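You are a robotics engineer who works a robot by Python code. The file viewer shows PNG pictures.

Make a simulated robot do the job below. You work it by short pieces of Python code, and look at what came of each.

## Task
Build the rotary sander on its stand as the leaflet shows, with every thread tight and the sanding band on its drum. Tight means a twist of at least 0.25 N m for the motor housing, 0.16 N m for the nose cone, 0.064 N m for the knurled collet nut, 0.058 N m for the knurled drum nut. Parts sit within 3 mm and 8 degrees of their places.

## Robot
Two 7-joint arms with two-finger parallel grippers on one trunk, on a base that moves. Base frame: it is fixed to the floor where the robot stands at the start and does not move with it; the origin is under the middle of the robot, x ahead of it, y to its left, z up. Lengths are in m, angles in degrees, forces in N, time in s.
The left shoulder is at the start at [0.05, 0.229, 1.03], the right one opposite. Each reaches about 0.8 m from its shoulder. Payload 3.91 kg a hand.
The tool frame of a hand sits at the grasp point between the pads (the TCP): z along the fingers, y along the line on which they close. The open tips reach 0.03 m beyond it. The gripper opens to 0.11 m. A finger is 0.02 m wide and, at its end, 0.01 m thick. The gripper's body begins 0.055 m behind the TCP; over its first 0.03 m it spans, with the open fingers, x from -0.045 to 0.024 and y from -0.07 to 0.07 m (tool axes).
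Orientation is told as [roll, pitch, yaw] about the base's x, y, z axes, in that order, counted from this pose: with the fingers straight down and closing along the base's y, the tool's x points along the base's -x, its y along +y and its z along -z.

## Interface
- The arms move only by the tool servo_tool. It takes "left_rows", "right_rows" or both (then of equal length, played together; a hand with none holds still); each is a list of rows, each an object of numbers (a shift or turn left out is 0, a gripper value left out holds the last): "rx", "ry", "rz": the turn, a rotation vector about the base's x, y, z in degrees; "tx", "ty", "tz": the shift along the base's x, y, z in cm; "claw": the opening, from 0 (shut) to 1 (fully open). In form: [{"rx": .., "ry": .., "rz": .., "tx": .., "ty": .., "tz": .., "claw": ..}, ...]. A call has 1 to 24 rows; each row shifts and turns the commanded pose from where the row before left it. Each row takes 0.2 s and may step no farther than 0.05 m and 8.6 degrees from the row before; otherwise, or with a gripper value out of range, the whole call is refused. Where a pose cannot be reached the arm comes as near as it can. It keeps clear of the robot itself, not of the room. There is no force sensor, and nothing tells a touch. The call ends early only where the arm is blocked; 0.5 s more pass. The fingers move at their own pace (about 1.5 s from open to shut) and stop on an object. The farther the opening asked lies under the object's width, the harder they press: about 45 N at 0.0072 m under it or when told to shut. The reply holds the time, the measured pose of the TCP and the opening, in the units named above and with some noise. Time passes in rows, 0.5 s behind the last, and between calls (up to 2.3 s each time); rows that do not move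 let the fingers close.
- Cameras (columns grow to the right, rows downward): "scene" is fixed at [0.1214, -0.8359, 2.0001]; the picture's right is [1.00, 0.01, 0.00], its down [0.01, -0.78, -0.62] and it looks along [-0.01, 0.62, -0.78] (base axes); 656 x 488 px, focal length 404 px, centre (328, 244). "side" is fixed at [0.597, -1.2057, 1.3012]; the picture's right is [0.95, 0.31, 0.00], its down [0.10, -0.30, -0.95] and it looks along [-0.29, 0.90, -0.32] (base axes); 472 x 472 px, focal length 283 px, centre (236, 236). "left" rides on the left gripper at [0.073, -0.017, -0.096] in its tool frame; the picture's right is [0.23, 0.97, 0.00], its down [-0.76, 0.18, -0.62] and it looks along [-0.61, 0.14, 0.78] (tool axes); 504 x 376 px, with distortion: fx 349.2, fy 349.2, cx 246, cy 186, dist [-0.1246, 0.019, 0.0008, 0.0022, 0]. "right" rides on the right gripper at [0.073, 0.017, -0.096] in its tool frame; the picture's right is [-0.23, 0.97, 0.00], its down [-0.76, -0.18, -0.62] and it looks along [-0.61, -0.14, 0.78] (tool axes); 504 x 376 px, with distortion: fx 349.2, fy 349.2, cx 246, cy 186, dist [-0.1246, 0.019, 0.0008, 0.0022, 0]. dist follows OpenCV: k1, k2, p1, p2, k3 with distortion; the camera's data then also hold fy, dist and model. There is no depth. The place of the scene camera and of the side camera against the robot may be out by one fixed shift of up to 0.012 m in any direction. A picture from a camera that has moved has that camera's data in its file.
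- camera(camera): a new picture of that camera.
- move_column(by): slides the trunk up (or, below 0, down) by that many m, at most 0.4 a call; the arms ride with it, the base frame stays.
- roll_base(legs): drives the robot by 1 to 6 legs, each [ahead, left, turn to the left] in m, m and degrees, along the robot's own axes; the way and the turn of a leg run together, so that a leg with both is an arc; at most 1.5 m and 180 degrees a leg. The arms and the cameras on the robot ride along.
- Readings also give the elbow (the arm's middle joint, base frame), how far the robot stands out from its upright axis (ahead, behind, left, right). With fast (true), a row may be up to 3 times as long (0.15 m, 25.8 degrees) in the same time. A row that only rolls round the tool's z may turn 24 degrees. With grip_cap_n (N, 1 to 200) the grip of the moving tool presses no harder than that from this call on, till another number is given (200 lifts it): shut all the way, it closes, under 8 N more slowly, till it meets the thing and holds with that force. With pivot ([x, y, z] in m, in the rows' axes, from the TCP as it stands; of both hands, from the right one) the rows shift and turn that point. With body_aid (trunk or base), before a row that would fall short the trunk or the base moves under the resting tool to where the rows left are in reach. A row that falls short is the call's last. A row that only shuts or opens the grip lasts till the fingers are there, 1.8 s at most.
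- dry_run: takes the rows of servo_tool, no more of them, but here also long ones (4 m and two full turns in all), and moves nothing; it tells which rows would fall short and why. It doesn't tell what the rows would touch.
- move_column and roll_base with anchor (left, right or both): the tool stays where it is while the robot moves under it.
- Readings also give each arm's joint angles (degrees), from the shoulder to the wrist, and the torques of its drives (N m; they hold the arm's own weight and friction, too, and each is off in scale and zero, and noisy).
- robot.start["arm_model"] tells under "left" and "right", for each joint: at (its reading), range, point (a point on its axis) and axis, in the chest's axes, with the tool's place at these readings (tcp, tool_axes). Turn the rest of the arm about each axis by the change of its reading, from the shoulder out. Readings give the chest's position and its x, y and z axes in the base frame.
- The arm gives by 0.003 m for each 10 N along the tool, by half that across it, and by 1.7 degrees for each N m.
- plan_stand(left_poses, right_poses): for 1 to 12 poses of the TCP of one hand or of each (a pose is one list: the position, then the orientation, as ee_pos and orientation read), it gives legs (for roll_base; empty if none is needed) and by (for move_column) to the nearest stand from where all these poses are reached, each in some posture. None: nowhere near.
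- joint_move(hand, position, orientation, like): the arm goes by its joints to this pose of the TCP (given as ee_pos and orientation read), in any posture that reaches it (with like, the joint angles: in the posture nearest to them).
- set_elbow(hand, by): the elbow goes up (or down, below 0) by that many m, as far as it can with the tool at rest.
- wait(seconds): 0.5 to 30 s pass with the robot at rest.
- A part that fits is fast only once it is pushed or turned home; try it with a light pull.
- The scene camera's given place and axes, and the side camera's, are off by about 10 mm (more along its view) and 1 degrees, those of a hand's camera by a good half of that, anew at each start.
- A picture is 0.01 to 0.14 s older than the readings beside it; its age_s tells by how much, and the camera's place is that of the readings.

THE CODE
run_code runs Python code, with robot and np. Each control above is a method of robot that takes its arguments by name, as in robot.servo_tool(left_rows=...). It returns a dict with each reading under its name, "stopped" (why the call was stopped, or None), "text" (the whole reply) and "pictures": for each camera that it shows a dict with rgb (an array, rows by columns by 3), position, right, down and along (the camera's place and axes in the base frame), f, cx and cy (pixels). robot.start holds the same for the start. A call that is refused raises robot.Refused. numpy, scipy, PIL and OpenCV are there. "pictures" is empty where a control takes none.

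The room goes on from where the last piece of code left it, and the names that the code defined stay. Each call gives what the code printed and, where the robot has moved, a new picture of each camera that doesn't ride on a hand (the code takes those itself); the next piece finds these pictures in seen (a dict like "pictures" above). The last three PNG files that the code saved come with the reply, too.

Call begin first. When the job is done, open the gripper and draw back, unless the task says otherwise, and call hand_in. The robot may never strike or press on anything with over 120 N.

Request:
begin()

```text
The code runs in /workdir/runs/start0.
t: 0.0
left_ee_pos: [0.5032, 0.2577, 1.1452]
left_orientation: [-0.1, 0.0, 0.1]
left_gripper_width: 0.1101
left_joint angles: [129.4, 32.3, -101.0, 60.6, -65.4, 115.2, -149.3]
left_joint torques: [12.07, -1.46, 4.72, -0.99, 0.0, -0.01, 0.06]
left_elbow: [0.2624, 0.377, 1.2]
right_ee_pos: [0.3809, -0.17, 1.0893]
right_orientation: [0.0, -0.2, 0.0]
right_gripper_width: 0.1101
right_joint angles: [115.6, 40.4, -75.3, 101.4, -62.2, 115.2, -110.0]
right_joint torques: [8.91, -0.67, 8.29, -2.75, -0.22, -0.03, 0.09]
right_elbow: [0.2703, -0.4151, 1.1423]
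trunk travel left (down, up): [-0.25, 0.253]
robot x, y, heading: [-0.0014, 0.0004, 0.1]
stands out: [0.55, 0.295, 0.444, 0.482]
chest position: [0.0013, 0.0008, 1.0294]
chest axes: [[1.0, 0.0, 0.0], [0.0, 1.0, 0.0], [0.0, 0.0, 1.0]]
at 0 s; pictures: scene, side
```

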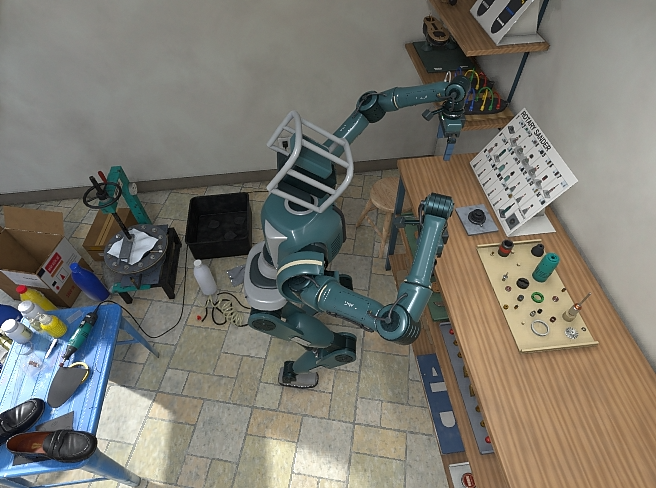

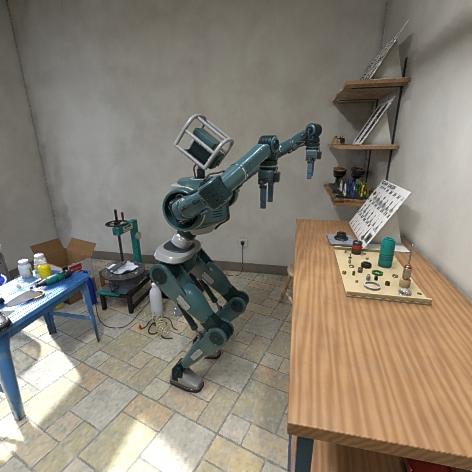

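```python
import numpy as np, cv2, json
from PIL import Image
print({k:(v if k not in('pictures','text') else '...') for k,v in robot.start.items()})
for c in ['left','right']:
    r=robot.camera(camera=c)
    p=r['pictures'][c]
    print({k:v for k,v in p.items() if k!='rgb'})
    Image.fromarray(p['rgb']).save(c+'.png')
s=robot.start['pictures']['scene']['rgb']
Image.fromarray(s[90:370,420:640]).resize((880,1120),Image.LANCZOS).save('z.png')
```

```text
{'stopped': None, 'text': '...', 't': 0.0, 'left_ee_pos': [0.5032, 0.2577, 1.1452], 'left_orientation': [-0.1, 0.0, 0.1], 'left_gripper_width': 0.1101, 'left_joint angles': [129.4, 32.3, -101.0, 60.6, -65.4, 115.2, -149.3], 'left_joint torques': [12.07, -1.46, 4.72, -0.99, 0.0, -0.01, 0.06], 'left_elbow': [0.2624, 0.377, 1.2], 'right_ee_pos': [0.3809, -0.17, 1.0893], 'right_orientation': [0.0, -0.2, 0.0], 'right_gripper_width': 0.1101, 'right_joint angles': [115.6, 40.4, -75.3, 101.4, -62.2, 115.2, -110.0], 'right_joint torques': [8.91, -0.67, 8.29, -2.75, -0.22, -0.03, 0.09], 'right_elbow': [0.2703, -0.4151, 1.1423], 'trunk travel left (down, up)': [-0.25, 0.253], 'robot x, y, heading': [-0.0014, 0.0004, 0.1], 'stands out': [0.55, 0.295, 0.444, 0.482], 'chest position': [0.0013, 0.0008, 1.0294], 'chest axes': [[1.0, 0.0, 0.0], [0.0, 1.0, 0.0], [0.0, 0.0, 1.0]], 'pictures': '...', 'arm_model': {'left': {'at': [129.43, 32.29, -101.01, 60.58, -65.36, 115.16, -149.34], 'range': [[-66.0, 170.0], [-23.0, 147.0], [-147.0, 147.0], [2.0, 144.0], [-164.0, 164.0], [-115.0, 115.0], [-172.0, 172.0]], 'point': [[0.05, 0.1646, 0.0], [0.05, 0.229, 0.0], [0.1107, 0.2787, 0.0499], [0.2629, 0.378, 0.1701], [0.344, 0.3513, 0.2185], [0.5029, 0.2573, 0.3053], [0.5029, 0.2573, 0.2503]], 'axis': [[0.0, -1.0, 0.0], [-0.6351, 0.0, 0.7724], [-0.653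, -0.5342, -0.5369], [0.5446, 0.1615, -0.823], [-0.7792, 0.4605, -0.4252], [0.5091, 0.8607, -0.0008], [0.0003, 0.0007, 1.0]], 'slides': [False, False, False, False, False, False, False], 'tcp': [0.5029, 0.2572, 0.1153], 'tool_axes': [[-1.0, -0.001, 0.0003], [-0.001, 1.0, -0.0007], [-0.0003, -0.0007, -1.0]]}, 'right': {'at': [115.65, 40.41, -75.28, 101.42, -62.2, 115.16, -110.03], 'range': [[-66.0, 170.0], [-23.0, 147.0], [-147.0, 147.0], [2.0, 144.0], [-164.0, 164.0], [-115.0, 115.0], [-172.0, 172.0]], 'point': [[0.05, -0.1646, 0.0], [0.05, -0.229, 0.0], [0.1138, -0.2893, 0.0306], [0.2719, -0.4152, 0.1122], [0.3169, -0.3434, 0.1614], [0.3802, -0.1699, 0.2482], [0.3802, -0.1699, 0.1932]], 'axis': [[0.0, -1.0, 0.0], [0.4328, 0.0, -0.9015], [0.6864, -0.6482, 0.3296], [-0.5671, -0.1935, 0.8006], [0.3103, 0.8502, 0.4252], [-0.9394, 0.3429, 0.0], [0.0001, 0.0001, -1.0]], 'slides': [False, False, False, False, False, False, False], 'tcp': [0.3803, -0.1699, 0.0582], 'tool_axes': [[-1.0, 0.0004, -0.0001], [0.0004, 1.0, 0.0001], [0.0001, 0.0001, -1.0]]}}}
{'position': array([0.4303, 0.2403, 1.241 ]), 'right': array([-2.281e-01,  9.736e-01, -5.000e-04]), 'down': array([0.7611, 0.1787, 0.6234]), 'along': array([ 0.6071,  0.1418, -0.7819]), 'f': 349.2, 'cx': 246.0, 'cy': 186.0, 'fy': 349.2, 'dist': array([-0.1246,  0.019 ,  0.0008,  0.0022,  0.    ]), 'model': 'radial', 'age_s': 0.103}
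{'position': array([ 0.3062, -0.1542,  1.1855]), 'right': array([ 2.287e-01,  9.735e-01, -2.000e-04]), 'down': array([ 0.7611, -0.1786,  0.6235]), 'along': array([ 0.607 , -0.1428, -0.7817]), 'f': 349.2, 'cx': 246.0, 'cy': 186.0, 'fy': 349.2, 'dist': array([-0.1246,  0.019 ,  0.0008,  0.0022,  0.    ]), 'model': 'radial', 'age_s': 0.095}
at 0 s; pictures: left.png, right.png, z.png
```

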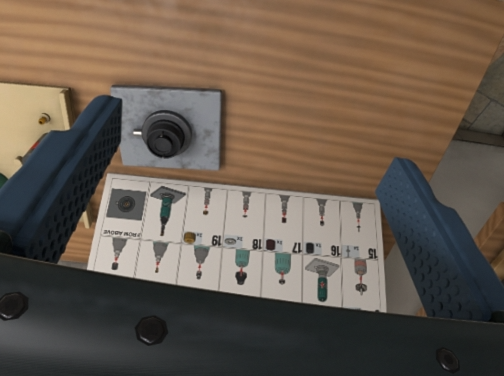

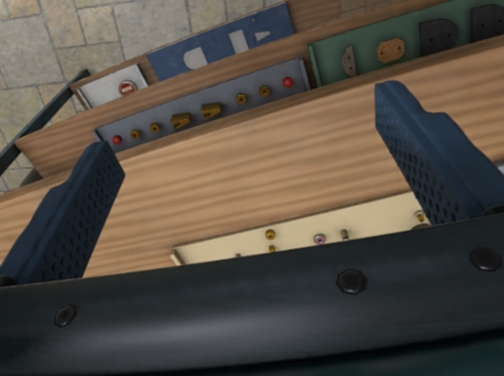

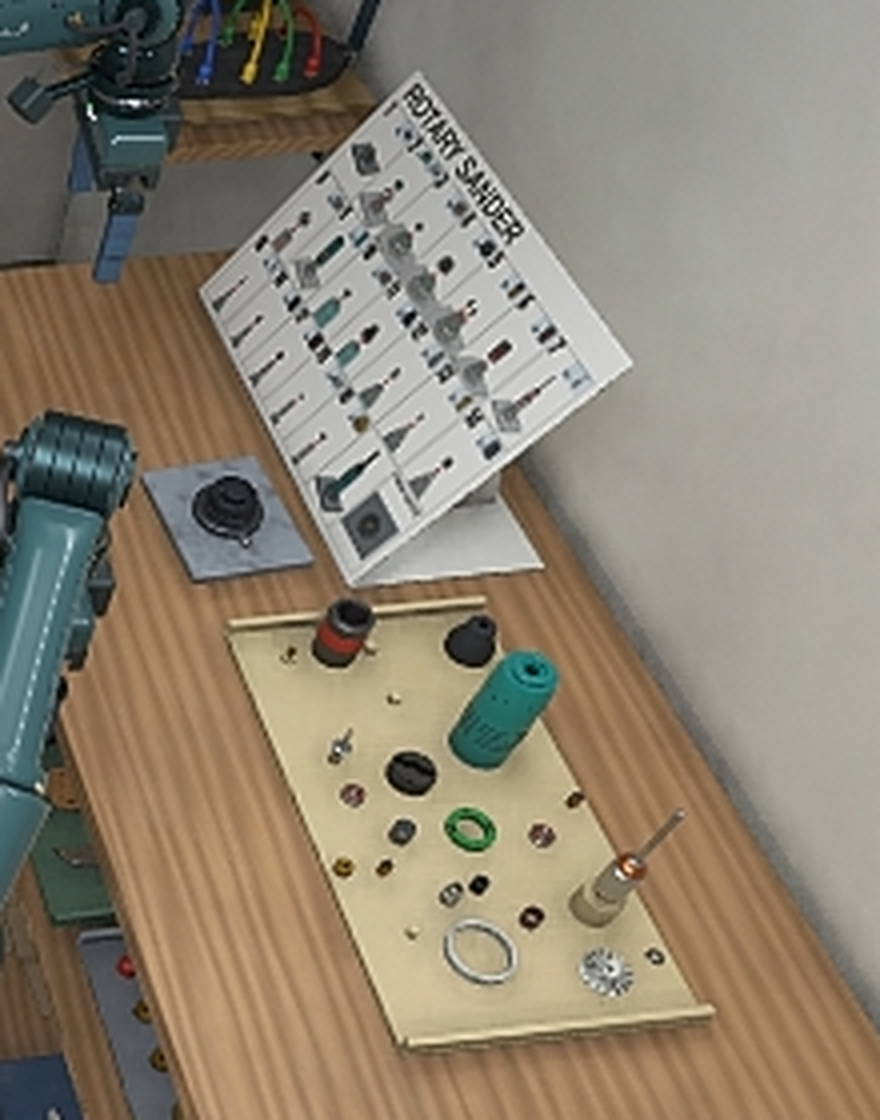

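```python
import time
lib = r'''
import numpy as np, cv2, time, datetime, pickle
from PIL import Image, ImageDraw
from scipy.spatial.transform import Rotation as Rot
np.set_printoptions(precision=4, suppress=True, linewidth=160)
R0=np.diag([-1.,1.,-1.])
def ori2R(o): return Rot.from_euler('xyz',o,degrees=True).as_matrix()@R0
def R2ori(R): return Rot.from_matrix(R@R0).as_euler('xyz',degrees=True)
def camK(p): return np.array([[p['f'],0,p['cx']],[0,p.get('fy',p['f']),p['cy']],[0,0,1.]])
def camD(p): return np.array(p.get('dist',np.zeros(5)),float)
def camR(p):
    M=np.array([p['right'],p['down'],p['along']],float).T
    u,s,vt=np.linalg.svd(M); return u@vt
def ray(p,uv):
    n=cv2.undistortPointsIter(np.array([[uv]],float),camK(p),camD(p),None,None,(3,50,1e-9))[0,0]
    d=camR(p)@np.array([n[0],n[1],1.]); return np.array(p['position'],float),d/np.linalg.norm(d)
def onz(p,uv,z):
    o,d=ray(p,uv); return o+d*(z-o[2])/d[2]
def proj(p,X):
    X=np.atleast_2d(np.array(X,float)); Y=(X-np.array(p['position']))@camR(p)
    return cv2.projectPoints(Y,np.zeros(3),np.zeros(3),camK(p),camD(p))[0][:,0]
def tri(obs):
    A=np.zeros((3,3));b=np.zeros(3);rs=[]
    for p,uv in obs:
        o,d=ray(p,uv);M=np.eye(3)-np.outer(d,d);A+=M;b+=M@o;rs.append((o,M))
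    X=np.linalg.solve(A,b); return X,np.array([np.linalg.norm(M@(X-o)) for o,M in rs])
'''
open('lib.py','w').write(lib); exec(lib)
sc=robot.start['pictures']['scene']; sd=robot.start['pictures']['side']
L=robot.camera(camera='left')['pictures']['left']
print(tri([(sc,(478,213)),(sd,(342,233)),(L,(165,142))]))
# stand corners
for a,b in [((456,208),(221,90)),((483,204),(220,169)),((498,230),(122,166))]:
    print(tri([(sc,a),(L,b)]))
print('leaflet', tri([(sc,(470,162)),(L,(380,200))]), tri([(sc,(508,236)),(L,(107,174))]))
print(tri([(sc,(578,180)),(sd,(411,192))]), tri([(sc,(524,108)),(sd,(383,179))]))
Image.fromarray(sd['rgb'][160:320,300:450]).resize((1050,1120),Image.LANCZOS).save('z.png')
```

```text
(array([0.6745, 0.1994, 0.8767]), array([0.0089, 0.0081, 0.0074]))
(array([0.598 , 0.2489, 0.8612]), array([0.0035, 0.0035]))
(array([0.7069, 0.2691, 0.8632]), array([0.0029, 0.0029]))
(array([0.7332, 0.1379, 0.8618]), array([0.003, 0.003]))
leaflet (array([0.6975, 0.4961, 0.8795]), array([0.0042, 0.0042])) (array([0.7635, 0.1142, 0.8533]), array([0.0065, 0.0065]))
(array([0.9308, 0.1634, 1.0921]), array([0.0023, 0.0023])) (array([0.8783, 0.5791, 1.0916]), array([0.0072, 0.0072]))
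at 0 s; pictures: z.png
```

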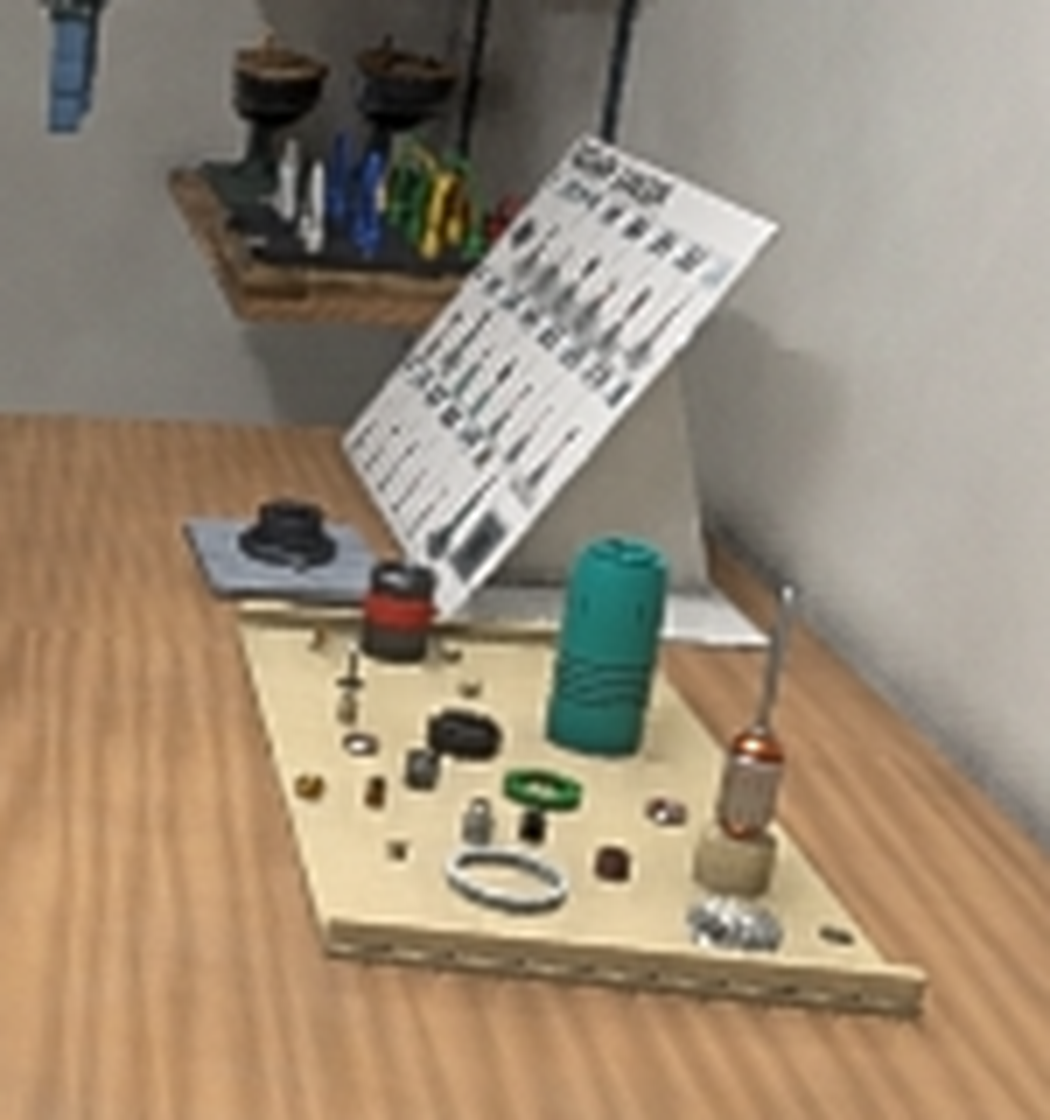

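```python
lib2 = r'''
STATE={'last':robot.start}
CMD={}
def meas(h,r=None):
    r=r or STATE['last']; return np.array(r[h+'_ee_pos'],float),ori2R(r[h+'_orientation'])
def sync(h): CMD[h]=list(meas(h))
def rows_between(p0,Ra,p1,Rb,step=0.04,astep=7.5,nmin=1):
    rv=Rot.from_matrix(Rb@Ra.T).as_rotvec(degrees=True); d=np.array(p1)-p0
    n=int(max(nmin,np.ceil(np.linalg.norm(d)/step-1e-9),np.ceil(np.linalg.norm(rv)/astep-1e-9)))
    return [dict(tx=d[0]*100/n,ty=d[1]*100/n,tz=d[2]*100/n,rx=rv[0]/n,ry=rv[1]/n,rz=rv[2]/n) for i in range(n)]
def play(h,rows,**kw):
    r=None
    for i in range(0,len(rows),24):
        ch=[{k:float(v) for k,v in x.items()} for x in rows[i:i+24]]
        r=robot.servo_tool(**{h+'_rows':ch},**kw); STATE['last']=r
        for x in ch:
            CMD[h][0]=CMD[h][0]+np.array([x.get('tx',0),x.get('ty',0),x.get('tz',0)])/100
            CMD[h][1]=Rot.from_rotvec([x.get('rx',0),x.get('ry',0),x.get('rz',0)],degrees=True).as_matrix()@CMD[h][1]
        if r['stopped']:
            print('STOPPED',r['stopped']); sync(h); break
    return r
def go(h,p=None,o=None,claw=None,step=0.04,astep=7.5,nmin=1,**kw):
    p0,Ra=CMD[h]
    p=p0 if p is None else np.array(p,float)
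    Rb=Ra if o is None else (ori2R(o) if np.ndim(o)==1 else o)
    rows=rows_between(p0,Ra,p,Rb,step,astep,nmin)
    if claw is not None: rows[0]['claw']=claw
    return play(h,rows,**kw)
def st(h):
    r=STATE['last'];p,R=meas(h)
    print(h,'t',r['t'],'pos',p,'ori',r[h+'_orientation'],'w',r[h+'_gripper_width'],'err mm',((p-CMD[h][0])*1000).round(1),'deg',Rot.from_matrix(R@CMD[h][1].T).as_rotvec(degrees=True).round(1),'q',r[h+'_joint angles'])
PICS=[]
def snap(h,name=None):
    r=robot.camera(camera=h); STATE['last']=r; p=dict(r['pictures'][h])
    if h in('left','right'):
        p['tcp']=meas(h,r); p['w']=r[h+'_gripper_width']; p['cmd']=[CMD[h][0].copy(),CMD[h][1].copy()]
    p['cam']=h; p['id']=len(PICS); PICS.append(p)
    if name: Image.fromarray(p['rgb']).save(name)
    return p
def show(p,name,box=None,s=2,rot=False):
    im=p['rgb'] if isinstance(p,dict) else p
    if box: im=im[box[1]:box[3],box[0]:box[2]]
    if rot: im=im[::-1,::-1]
    Image.fromarray(np.ascontiguousarray(im)).resize((int(im.shape[1]*s),int(im.shape[0]*s)),Image.LANCZOS).save(name)
CAMP={'left':np.array([0.073,-0.017,-0.096]),'right':np.array([0.073,0.017,-0.096])}
'''
open('lib2.py','w').write(lib2); exec(lib2)
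sync('left');sync('right')
print(robot.start['text'])
# look at leaflet centre
C=np.array([0.815,0.335,0.975])
R=ori2R([0,-25,0])
d=R@np.array([-0.5,0.12,0.86]); d/=np.linalg.norm(d)
cp=C-0.36*d; tcp=cp-R@CAMP['left']; print(tcp)
print(robot.dry_run(left_rows=rows_between(*CMD['left'],tcp,R))['text'])
```

```text
t: 0.0
left_ee_pos: [0.5032, 0.2577, 1.1452]
left_orientation: [-0.1, 0.0, 0.1]
left_gripper_width: 0.1101
left_joint angles: [129.4, 32.3, -101.0, 60.6, -65.4, 115.2, -149.3]
left_joint torques: [12.07, -1.46, 4.72, -0.99, 0.0, -0.01, 0.06]
left_elbow: [0.2624, 0.377, 1.2]
right_ee_pos: [0.3809, -0.17, 1.0893]
right_orientation: [0.0, -0.2, 0.0]
right_gripper_width: 0.1101
right_joint angles: [115.6, 40.4, -75.3, 101.4, -62.2, 115.2, -110.0]
right_joint torques: [8.91, -0.67, 8.29, -2.75, -0.22, -0.03, 0.09]
right_elbow: [0.2703, -0.4151, 1.1423]
trunk travel left (down, up): [-0.25, 0.253]
robot x, y, heading: [-0.0014, 0.0004, 0.1]
stands out: [0.55, 0.295, 0.444, 0.482]
chest position: [0.0013, 0.0008, 1.0294]
chest axes: [[1.0, 0.0, 0.0], [0.0, 1.0, 0.0], [0.0, 0.0, 1.0]]
[0.6283 0.3089 1.123 ]
every row is in reach
at 0 s; pictures: scene, side
```

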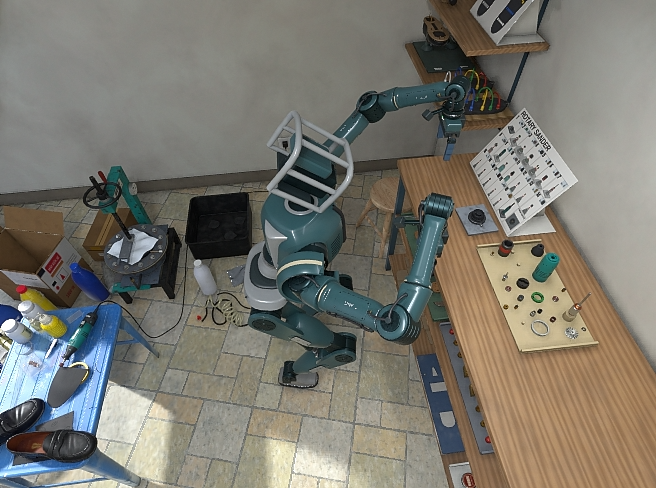

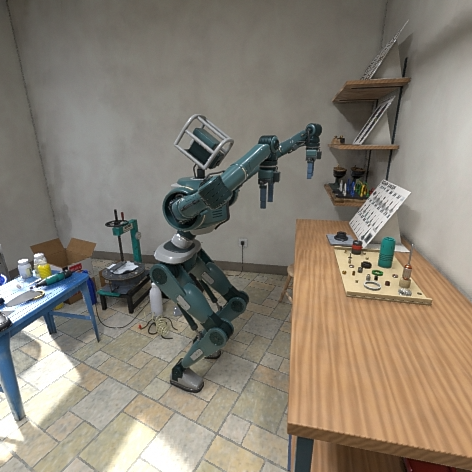

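```python
r=go('left',tcp,R); print(r['text']); st('left')
p=snap('left'); show(p,'a.png',rot=True,s=2.4)
```

```text
t: 1.3
left_ee_pos: [0.625, 0.3084, 1.1243]
left_orientation: [0.1, -24.9, -0.1]
left_gripper_width: 0.1101
left_joint angles: [124.2, 31.9, -104.2, 50.1, -78.2, 88.3, -163.0]
left_joint torques: [13.55, -1.38, 4.69, -0.28, -0.21, -0.48, 0.12]
left_elbow: [0.2814, 0.3773, 1.1811]
right_ee_pos: [0.3807, -0.17, 1.0894]
right_orientation: [0.0, -0.2, 0.0]
right_gripper_width: 0.1101
right_joint angles: [115.7, 40.3, -75.3, 101.3, -62.2, 115.2, -110.1]
right_joint torques: [9.04, -0.44, 8.09, -2.78, -0.23, -0.03, 0.09]
right_elbow: [0.2703, -0.4151, 1.1423]
left joints allow a turn about the tool's z of: [10.0, -340.0]
trunk travel left (down, up): [-0.25, 0.253]
robot x, y, heading: [-0.0014, 0.0004, 0.1]
stands out: [0.648, 0.295, 0.44, 0.482]
chest position: [-0.001, 0.0002, 1.0287]
chest axes: [[1.0, 0.0, 0.0001], [0.0, 1.0, 0.0], [-0.0001, 0.0, 1.0]]
left t 1.3 pos [0.625  0.3084 1.1243] ori [0.1, -24.9, -0.1] w 0.1101 err mm [-3.3 -0.5  1.3] deg [ 0.1  0.1 -0.1] q [124.2, 31.9, -104.2, 50.1, -78.2, 88.3, -163.0]
Traceback (most recent call last):
  File "code4", line 3, in <module>
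    p=snap('left'); show(p,'a.png',rot=True,s=2.4)
KeyError: 'left_ee_pos'
at 1 s; pictures: scene, side
```

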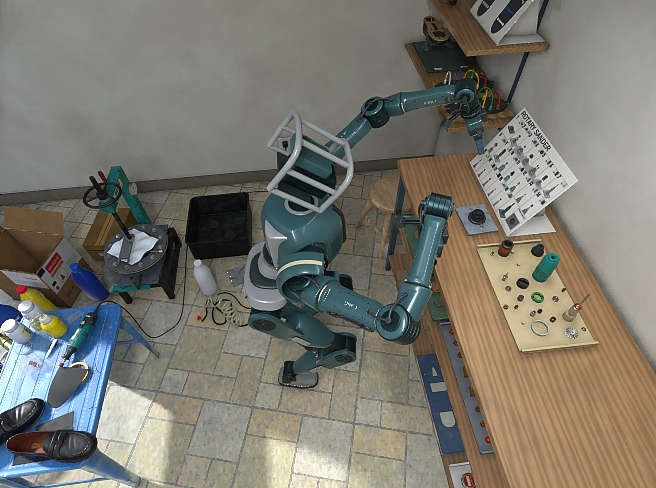

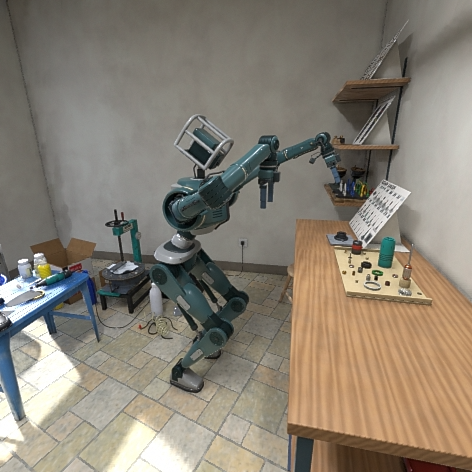

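```python
r=robot.camera(camera='left'); print({k:v for k,v in r.items() if k!='pictures'})
for i in range(4):
    p=robot.camera(camera='left')['pictures']['left']; print(p['position'],p['along'],p['right'],p['age_s'])
for i in range(4):
    r=robot.wait(seconds=0.5); print(r['left_ee_pos'],r['left_orientation'],r['chest position'],r['t'],r['pictures'].keys())
    p=robot.camera(camera='left')['pictures']['left']; print(p['position'],p['along'],p['right'],p['age_s'])
    P,Rr=meas('left',r); print('   mount',Rr.T@(p['position']-P),(Rr.T@camR(p)).T.ravel())
STATE['last']=r
show(p,'a.png',rot=True,s=2.4)
```

```text
{'stopped': None, 'text': 'taken', 'taken': ''}
[0.5183 0.2915 1.1801] [ 0.8793  0.1433 -0.4543] [-0.2063  0.9742 -0.092 ] 0.107
[0.5183 0.2915 1.1801] [ 0.8793  0.1433 -0.4543] [-0.2063  0.9742 -0.092 ] 0.107
[0.5183 0.2915 1.1801] [ 0.8793  0.1433 -0.4543] [-0.2063  0.9742 -0.092 ] 0.107
[0.5183 0.2915 1.1801] [ 0.8793  0.1433 -0.4543] [-0.2063  0.9742 -0.092 ] 0.107
[0.6249, 0.3083, 1.1242] [0.2, -25.0, -0.1] [-0.0009, 0.0002, 1.0286] 1.8 dict_keys([])
[0.5182 0.2913 1.1798] [ 0.88    0.1439 -0.4528] [-0.2067  0.9741 -0.0919] 0.085
   mount [ 0.0732 -0.0169 -0.0955] [ 0.2277  0.9737 -0.0014 -0.7623  0.1773 -0.6225 -0.6059  0.1428  0.7826]
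[0.6249, 0.3084, 1.1242] [0.2, -25.0, 0.0] [-0.0009, 0.0002, 1.0286] 2.3 dict_keys([])
[0.5181 0.2914 1.1799] [ 0.8799  0.1439 -0.4529] [-0.2068  0.9741 -0.092 ] 0.097
   mount [ 0.0733 -0.0167 -0.0957] [ 0.2263  0.9741 -0.0006 -0.7626  0.1768 -0.6223 -0.606   0.1412  0.7828]
[0.6249, 0.3084, 1.1242] [0.2, -25.0, 0.0] [-0.0009, 0.0002, 1.0286] 2.8 dict_keys([])
[0.5181 0.2914 1.1798] [ 0.8798  0.144  -0.4531] [-0.2068  0.9741 -0.092 ] 0.075
   mount [ 0.0733 -0.0167 -0.0956] [ 0.2263  0.9741 -0.0006 -0.7627  0.1768 -0.6221 -0.6059  0.1413  0.7829]
[0.6249, 0.3084, 1.1241] [0.2, -25.0, 0.0] [-0.0009, 0.0002, 1.0286] 3.3 dict_keys([])
[0.5181 0.2913 1.1798] [ 0.8798  0.1439 -0.4531] [-0.2068  0.9741 -0.092 ] 0.087
   mount [ 0.0733 -0.0168 -0.0957] [ 0.2263  0.9741 -0.0006 -0.7627  0.1768 -0.6221 -0.6059  0.1412  0.7829]
at 3 s; pictures: scene, side, a.png
```

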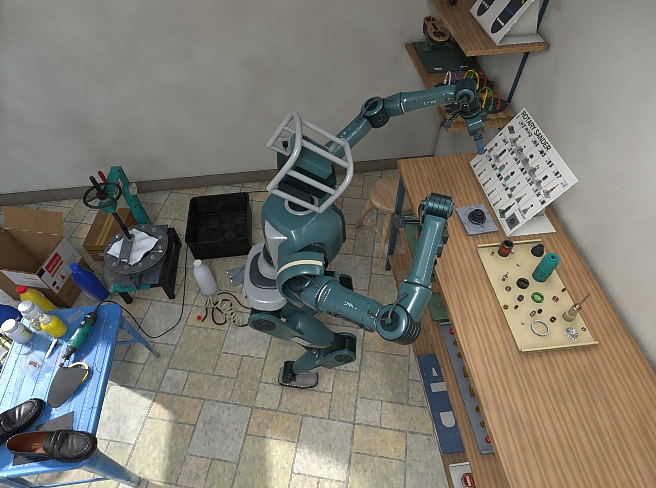

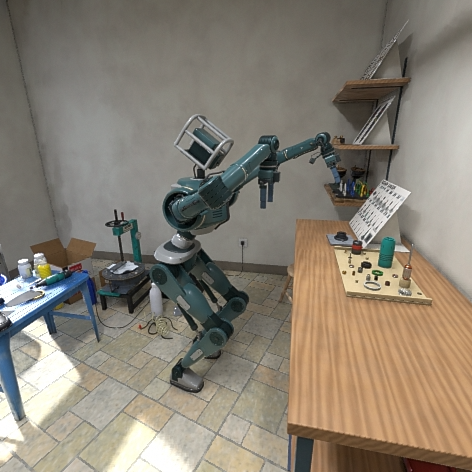

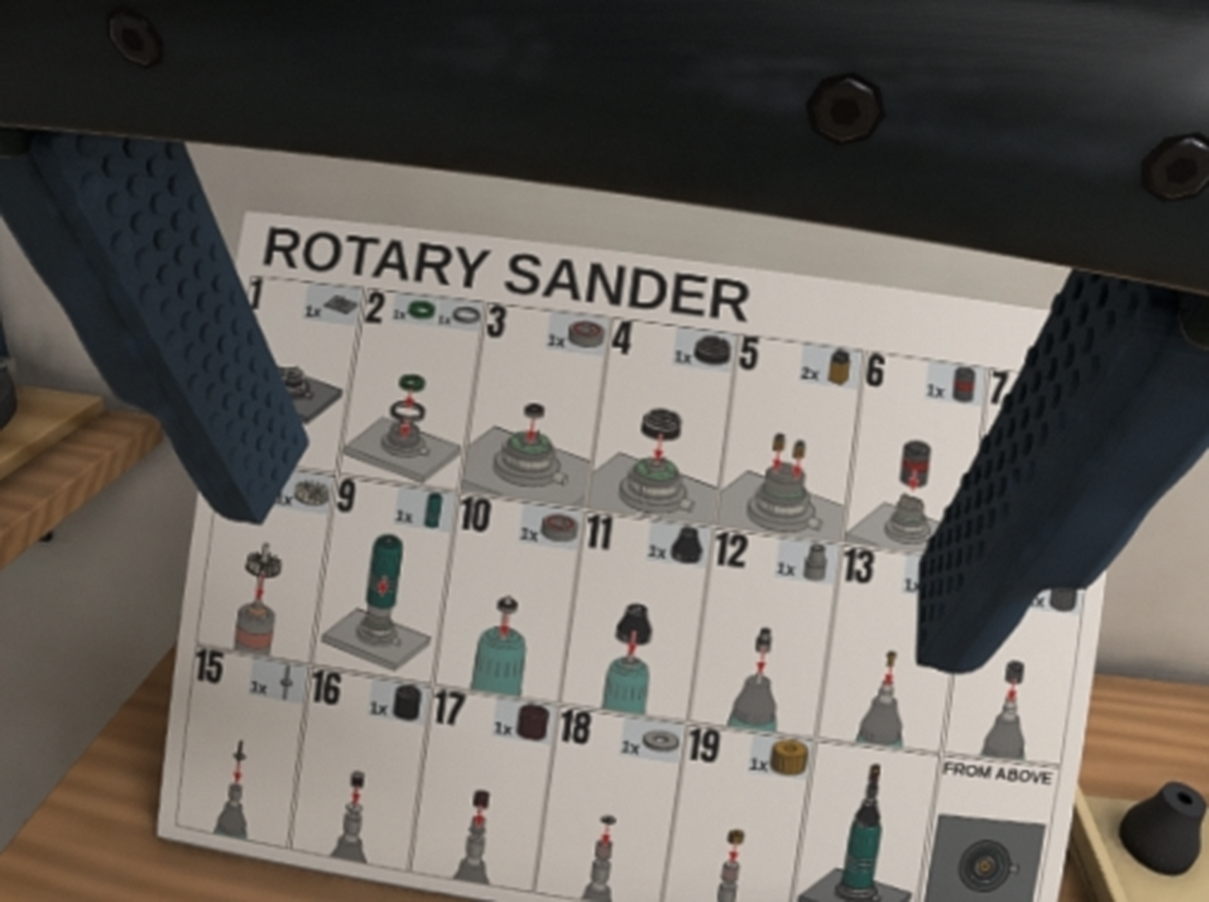

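```python
lib3=r'''
def orth(M):
    u,s,vt=np.linalg.svd(M); return u@vt
MN={'left':(np.array([0.0733,-0.0168,-0.0957]),orth(np.array([[0.2270,0.9739,-0.0008],[-0.7625,0.1770,-0.6222],[-0.6059,0.1418,0.7828]]).T)),
    'right':(np.array([0.0733,0.0168,-0.0957]),orth(np.array([[-0.2270,0.9739,0.0008],[-0.7625,-0.1770,-0.6222],[-0.6059,-0.1418,0.7828]]).T))}
def snap(h,name=None):
    r=robot.camera(camera=h); p=dict(r['pictures'][h])
    if h in('left','right'):
        Rt=camR(p)@MN[h][1].T; p['tcp']=(np.array(p['position'])-Rt@MN[h][0],Rt)
        p['read']=meas(h); p['w']=STATE['last'][h+'_gripper_width']
    p['cam']=h; p['id']=len(PICS); PICS.append(p)
    if name: Image.fromarray(p['rgb']).save(name)
    return p
def wait(s=0.5):
    STATE['last']=robot.wait(seconds=s); return STATE['last']
'''
open('lib3.py','w').write(lib3); exec(lib3)
p0=snap('left')
# leaflet corners from this picture + scene (rotated image coordinates -> raw)
def unrot(x,y,s=2.4): return (503-((x+.5)/s-.5),375-((y+.5)/s-.5))
print(tri([(p0,unrot(245,212)),(sc,(524,108))]))
print(tri([(p0,unrot(158,836)),(sc,(470,162)),(L,(380,200))]))
print(tri([(p0,unrot(938,815)),(L,(145,192))]))
print(tri([(p0,unrot(985,866)),(L,(126,204))]))
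print(tri([(p0,unrot(790,757)),(L,(190,238))]))
print(tri([(p0,unrot(407,703)),(L,(310,249))]))
print(tri([(p0,unrot(387,540)),(L,(323,301))]))
```

```text
(array([0.8567, 0.5383, 1.1017]), array([0.0107, 0.0107]))
(array([0.6951, 0.4929, 0.8817]), array([0.0022, 0.0053, 0.0033]))
(array([0.7644, 0.1781, 0.8928]), array([0.018, 0.018]))
(array([0.7862, 0.1479, 0.8715]), array([0.002, 0.002]))
(array([0.7876, 0.2463, 0.914 ]), array([0.002, 0.002]))
(array([0.7264, 0.3911, 0.9585]), array([0.0016, 0.0016]))
(array([0.6519, 0.3572, 1.0831]), array([0.002, 0.002]))
at 3 s; pictures: none, as the robot has not moved
```

```python
def lookpose(h,C,dist,o,dirt=(-0.5,0.12,0.86)):
    R=ori2R(o); d=np.array(dirt,float); 
    if h=='right': d[1]*=-1
    d=R@d/np.linalg.norm(d); return np.array(C)-dist*d-R@MN[h][0],R
cal=[p0]
views=[((0.82,0.25,0.96),0.33,[0,-22,15]),((0.82,0.30,0.96),0.33,[0,-15,35]),((0.80,0.40,0.97),0.33,[0,-25,30]),((0.80,0.42,0.97),0.30,[0,-30,0]),((0.81,0.33,0.97),0.32,[20,-25,10]),((0.81,0.33,0.97),0.33,[-20,-25,10]),((0.81,0.33,0.95),0.34,[0,0,10]),((0.81,0.33,0.97),0.34,[0,-45,10])]
for C_,d_,o_ in views:
    t_,R_=lookpose('left',C_,d_,o_)
    print(t_)
    r=go('left',t_,R_); wait(0.5); st('left')
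    if r['stopped']: break
    cal.append(snap('left'))
ims=[p['rgb'][::-1,::-1] for p in cal[:9]]
while len(ims)<9: ims.append(ims[0]*0)
Image.fromarray(np.vstack([np.hstack(ims[i*3:i*3+3]) for i in range(3)])).save('a.png')
```

```text
[0.6762 0.1879 1.0997]
left t 5.2 pos [0.673  0.1897 1.0996] ori [-0.1, -21.9, 15.1] w 0.1101 err mm [-3.2  1.8 -0.1] deg [-0.1  0.1  0.1] q [115.6, 0.8, -105.3, 13.2, -79.5, 91.9, -154.3]
[0.721  0.2029 1.1175]
left t 6.2 pos [0.673  0.1899 1.0999] ori [-0.1, -22.0, 15.5] w 0.1101 err mm [-48.  -13.  -17.6] deg [  2.9  -6.4 -19.5] q [115.5, 0.2, -105.4, 12.0, -79.6, 92.1, -154.4]
[0.671  0.2993 1.1013]
left t 8.1 pos [0.6269 0.2842 1.0809] ori [3.8, -31.2, 8.7] w 0.1101 err mm [-44.1 -15.1 -20.4] deg [  5.2  -4.8 -19.5] q [124.7, 35.0, -110.0, 68.0, -87.1, 79.5, -139.9]
[0.6529 0.4009 1.0719]
left t 10.1 pos [0.6104 0.3686 1.0593] ori [5.1, -35.3, -15.4] w 0.1101 err mm [-42.5 -32.3 -12.6] deg [  3.6  -5.8 -12.6] q [112.2, 53.7, -89.6, 74.4, -91.2, 76.7, -172.3]
[0.6801 0.2244 1.0792]
left t 12.1 pos [0.6382 0.1929 1.0671] ori [23.7, -25.7, -6.0] w 0.1101 err mm [-41.9 -31.5 -12.1] deg [  3.4  -0.6 -14.4] q [115.1, 17.5, -98.1, 58.2, -103.3, 94.9, -144.4]
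[0.6444 0.3443 1.0981]
left t 14.2 pos [0.6015 0.3115 1.0839] ori [-17.1, -34.6, -2.1] w 0.1101 err mm [-42.9 -32.8 -14.2] deg [  3.2  -9.4 -10.6] q [108.4, 51.3, -79.9, 72.8, -81.3, 78.8, -163.3]
[0.7193 0.2897 1.1461]
left t 15.7 pos [0.6403 0.2806 1.1105] ori [-9.2, -19.5, -3.5] w 0.1101 err mm [-79.   -9.1 -35.6] deg [ -8.  -20.  -14.9] q [113.3, 24.6, -80.1, 33.6, -87.3, 98.1, -173.1]
[0.6105 0.2705 1.0405]
left t 17.9 pos [0.5305 0.2621 1.0054] ori [11.5, -62.4, -17.8] w 0.1101 err mm [-80.   -8.4 -35.1] deg [  5.7 -17.8 -18.3] q [95.5, 68.8, -83.2, 123.8, -133.9, 61.0, -124.5]
at 18 s; pictures: scene, side, a.png
```

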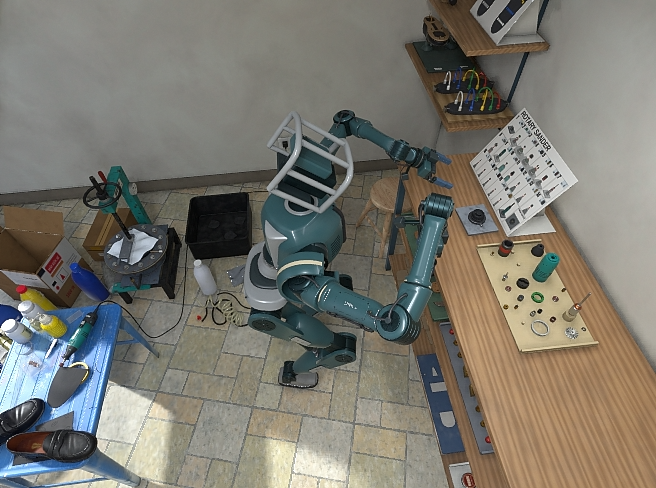

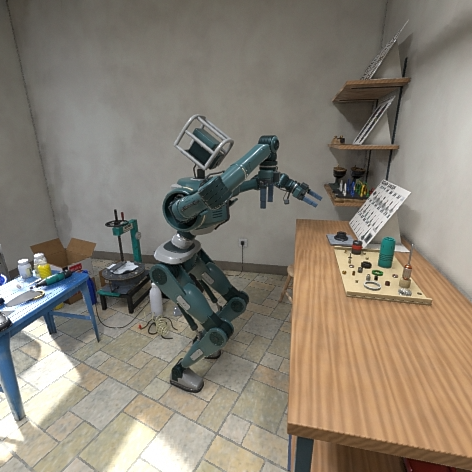

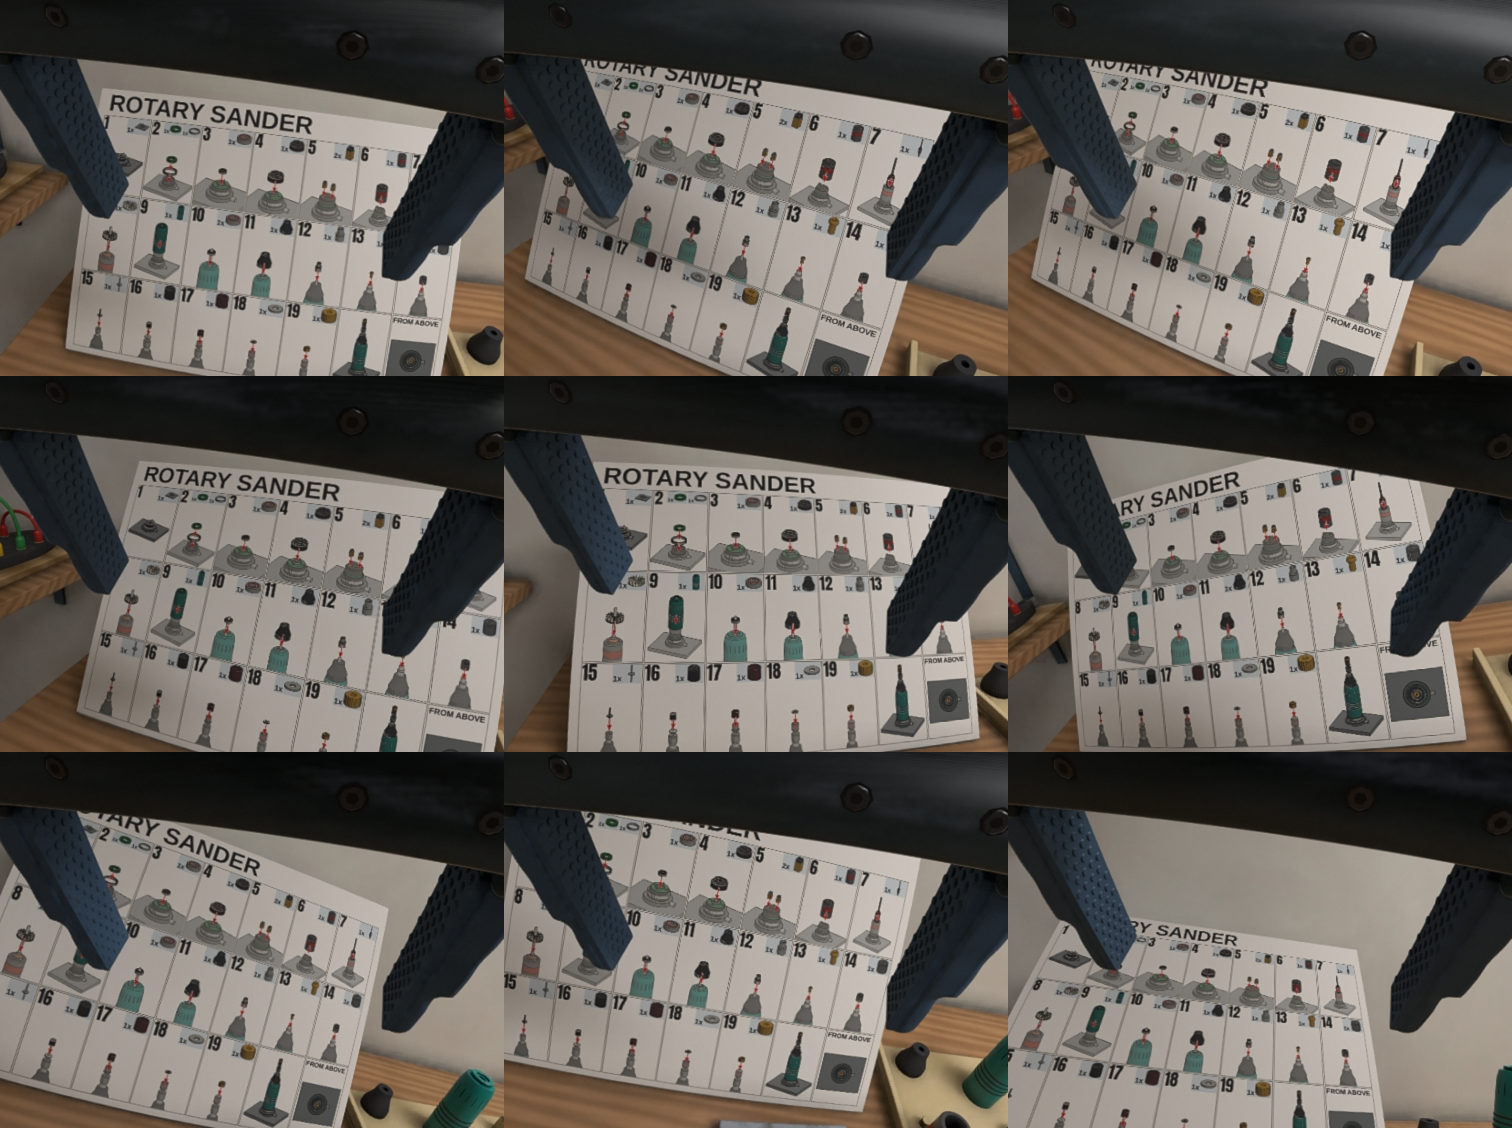

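```python
lib4=r'''
class Short(Exception): pass
def play(h,rows,tol=0.012,atol=4,**kw):
    r=None
    for i in range(0,len(rows),24):
        ch=[{k:float(v) for k,v in x.items()} for x in rows[i:i+24]]
        r=robot.servo_tool(**{h+'_rows':ch},**kw); STATE['last']=r
        for x in ch:
            CMD[h][0]=CMD[h][0]+np.array([x.get('tx',0),x.get('ty',0),x.get('tz',0)])/100
            CMD[h][1]=Rot.from_rotvec([x.get('rx',0),x.get('ry',0),x.get('rz',0)],degrees=True).as_matrix()@CMD[h][1]
        p,R=meas(h); e=np.linalg.norm(p-CMD[h][0]); a=np.degrees(Rot.from_matrix(R@CMD[h][1].T).magnitude())
        extra=[k for k in r if k not in KNOWN]
        if extra: print('extra',{k:r[k] for k in extra})
        if r['stopped'] or e>tol or a>atol:
            print('STOPPED/SHORT',r['stopped'],e,a,r['text']); sync(h); raise Short()
    return r
KNOWN=set(robot.start.keys())|{'left joints allow a turn about the tool\'s z of','right joints allow a turn about the tool\'s z of'}
'''
open('lib4.py','w').write(lib4); exec(lib4)
print(r['text']); sync('left')
for uv in [(398,160),(440,330),(478,487),(477,246),(542,240),(598,343),(521,351)]: print(uv,onz(sc,uv,0.855))
for uv in [(296,220),(289,432)]: print(uv,onz(sd,uv,0.855))
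print('knee',tri([(sc,(356,350)),(sd,(233,331))]))
print('foot',tri([(sc,(318,380)),(sd,(203,385))]))
print('stool',tri([(sc,(388,193)),(sd,(292,270))]))
```

```text
t: 17.4
left_ee_pos: [0.5305, 0.2621, 1.0055]
left_orientation: [11.7, -62.7, -17.7]
left_gripper_width: 0.1101
left_joint angles: [95.4, 68.9, -83.2, 123.9, -134.2, 60.8, -124.4]
left_joint torques: [8.42, -0.08, 6.34, 0.06, -0.6, -0.48, 0.01]
left_elbow: [0.1798, 0.5106, 1.0421]
right_ee_pos: [0.3809, -0.1702, 1.0893]
right_orientation: [0.0, -0.2, 0.0]
right_gripper_width: 0.1101
right_joint angles: [115.8, 40.3, -75.2, 101.2, -62.1, 115.3, -110.1]
right_joint torques: [9.03, -1.0, 8.1, -2.31, -0.24, -0.07, 0.1]
right_elbow: [0.2704, -0.4164, 1.1397]
left joints allow a turn about the tool's z of: [50.0, -350.0]
trunk travel left (down, up): [-0.25, 0.253]
robot x, y, heading: [-0.0014, 0.0004, 0.1]
stands out: [0.57, 0.295, 0.574, 0.482]
chest position: [0.0004, 0.0003, 1.029]
chest axes: [[1.0, 0.0, -0.0001], [0.0, 1.0, 0.0001], [0.0001, -0.0001, 1.0]]
(398, 160) [0.4052 0.5388 0.855 ]
(440, 330) [ 0.4602 -0.2644  0.855 ]
(478, 487) [ 0.4869 -0.684   0.855 ]
(477, 246) [0.6458 0.0687 0.855 ]
(542, 240) [0.8888 0.1    0.855 ]
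(598, 343) [ 0.9322 -0.3007  0.855 ]
(521, 351) [ 0.6916 -0.3297  0.855 ]
(296, 220) [0.4341 0.4395 0.855 ]
(289, 432) [ 0.5758 -0.8643  0.855 ]
knee (array([ 0.2313, -0.151 ,  0.449 ]), array([0.0071, 0.0071]))
foot (array([ 0.0635, -0.1405,  0.0604]), array([0.0005, 0.0005]))
stool (array([0.4166, 0.8079, 0.3725]), array([0.0264, 0.0264]))
at 18 s; pictures: none, as the robot has not moved
```

```python
print('wall shelf',tri([(sc,(447,130)),(sd,(334,203))]), tri([(sc,(468,54)),(sd,(331,147))]))
r=go('left',[0.42,0.28,1.13],[0,0,10]); st('left')
r=robot.move_column(by=0.12); STATE['last']=r; print(r['text']); sync('left'); sync('right')
s2=snap('side'); c2=snap('scene')
a=np.hstack([sd['rgb'][200:420,130:330],s2['rgb'][200:420,130:330]])
show(a,'a.png',s=3)
```

```text
wall shelf (array([0.6336, 0.6743, 0.9186]), array([0.0087, 0.0087])) (array([0.5986, 0.6212, 1.2719]), array([0.0129, 0.0129]))
left t 20.1 pos [0.4199 0.2835 1.1289] ori [-0.1, -0.1, 9.8] w 0.1101 err mm [-0.1  3.5 -1.1] deg [-0.1 -0.1 -0.2] q [134.8, 48.5, -99.8, 86.4, -60.9, 115.2, -128.2]
t: 22.1
left_ee_pos: [0.4196, 0.2819, 1.2483]
left_orientation: [-0.1, 0.2, 9.8]
left_gripper_width: 0.1101
left_joint angles: [134.5, 48.4, -99.4, 86.2, -60.9, 115.5, -128.2]
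left_joint torques: [9.98, -3.59, 5.35, -1.53, 0.08, 0.1, 0.03]
left_elbow: [0.2104, 0.4475, 1.3024]
right_ee_pos: [0.3811, -0.1712, 1.2083]
right_orientation: [0.0, -0.2, 0.0]
right_gripper_width: 0.1101
right_joint angles: [115.7, 40.3, -75.1, 101.2, -62.1, 115.4, -110.0]
right_joint torques: [9.07, -1.17, 8.42, -3.01, -0.19, 0.02, 0.07]
right_elbow: [0.2733, -0.4149, 1.2591]
trunk travel left (down, up): [-0.37, 0.133]
robot x, y, heading: [-0.0014, 0.0004, 0.1]
stands out: [0.468, 0.295, 0.514, 0.482]
chest position: [-0.0, -0.0, 1.1472]
chest axes: [[1.0, 0.0, -0.0001], [0.0, 1.0, 0.0], [0.0001, 0.0, 1.0]]
at 22 s; pictures: scene, side, a.png
```

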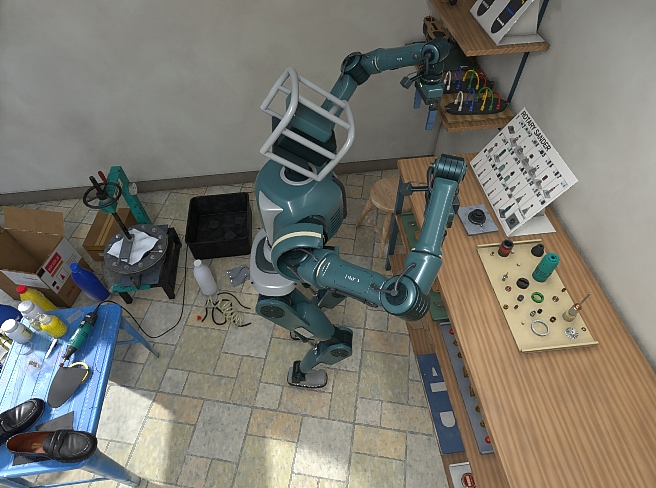

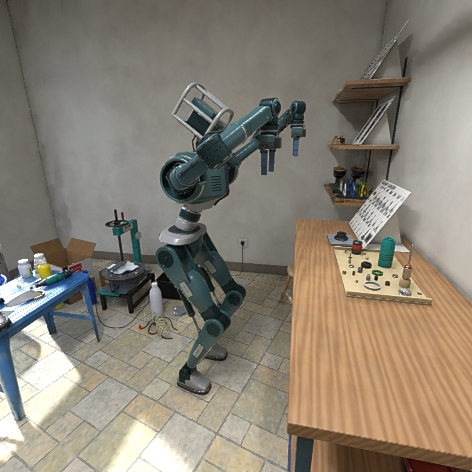

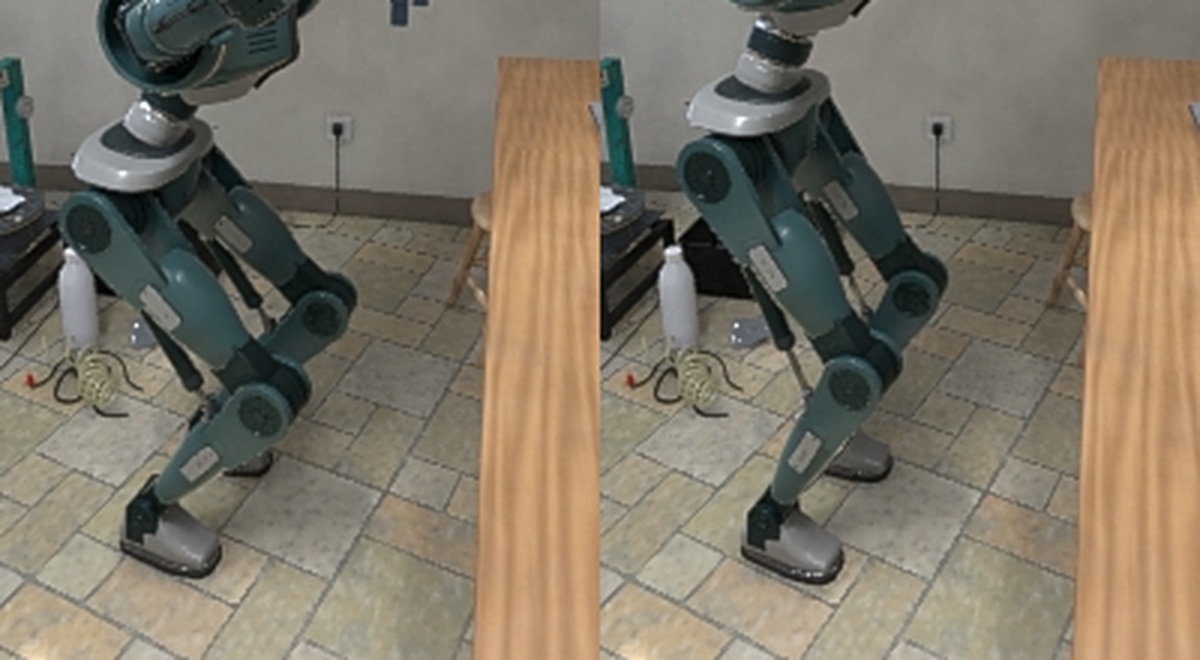

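```python
print('knee',tri([(c2,(352,343)),(s2,(231,320))]))
r=robot.roll_base(legs=[[0.18,0.0,0]]); STATE['last']=r; print(r['text']); sync('left'); sync('right')
p=snap('right'); show(p,'a.png',rot=True,s=2.4)
p=snap('left'); show(p,'b.png',rot=True,s=2.4)
```

```text
knee (array([ 0.2155, -0.1419,  0.499 ]), array([0.0101, 0.0101]))
t: 23.9
left_ee_pos: [0.6035, 0.2814, 1.2483]
left_orientation: [-0.1, 0.2, 9.8]
left_gripper_width: 0.1101
left_joint angles: [134.5, 48.3, -99.4, 86.1, -60.9, 115.5, -128.2]
left_joint torques: [9.64, -2.88, 5.15, -1.45, -0.01, -0.01, 0.03]
left_elbow: [0.3951, 0.4491, 1.3004]
right_ee_pos: [0.5646, -0.17, 1.2076]
right_orientation: [0.0, -0.2, 0.0]
right_gripper_width: 0.1101
right_joint angles: [115.7, 40.3, -75.1, 101.2, -62.1, 115.4, -110.0]
right_joint torques: [8.85, -0.3, 8.07, -2.97, -0.22, -0.04, 0.1]
right_elbow: [0.4553, -0.4128, 1.2615]
trunk travel left (down, up): [-0.368, 0.135]
robot x, y, heading: [0.1809, -0.0017, -0.0]
stands out: [0.468, 0.295, 0.513, 0.482]
chest position: [0.1852, -0.0006, 1.1486]
chest axes: [[1.0, 0.0, -0.0005], [0.0, 1.0, 0.0], [0.0005, 0.0, 1.0]]
at 24 s; pictures: scene, side, a.png, b.png
```

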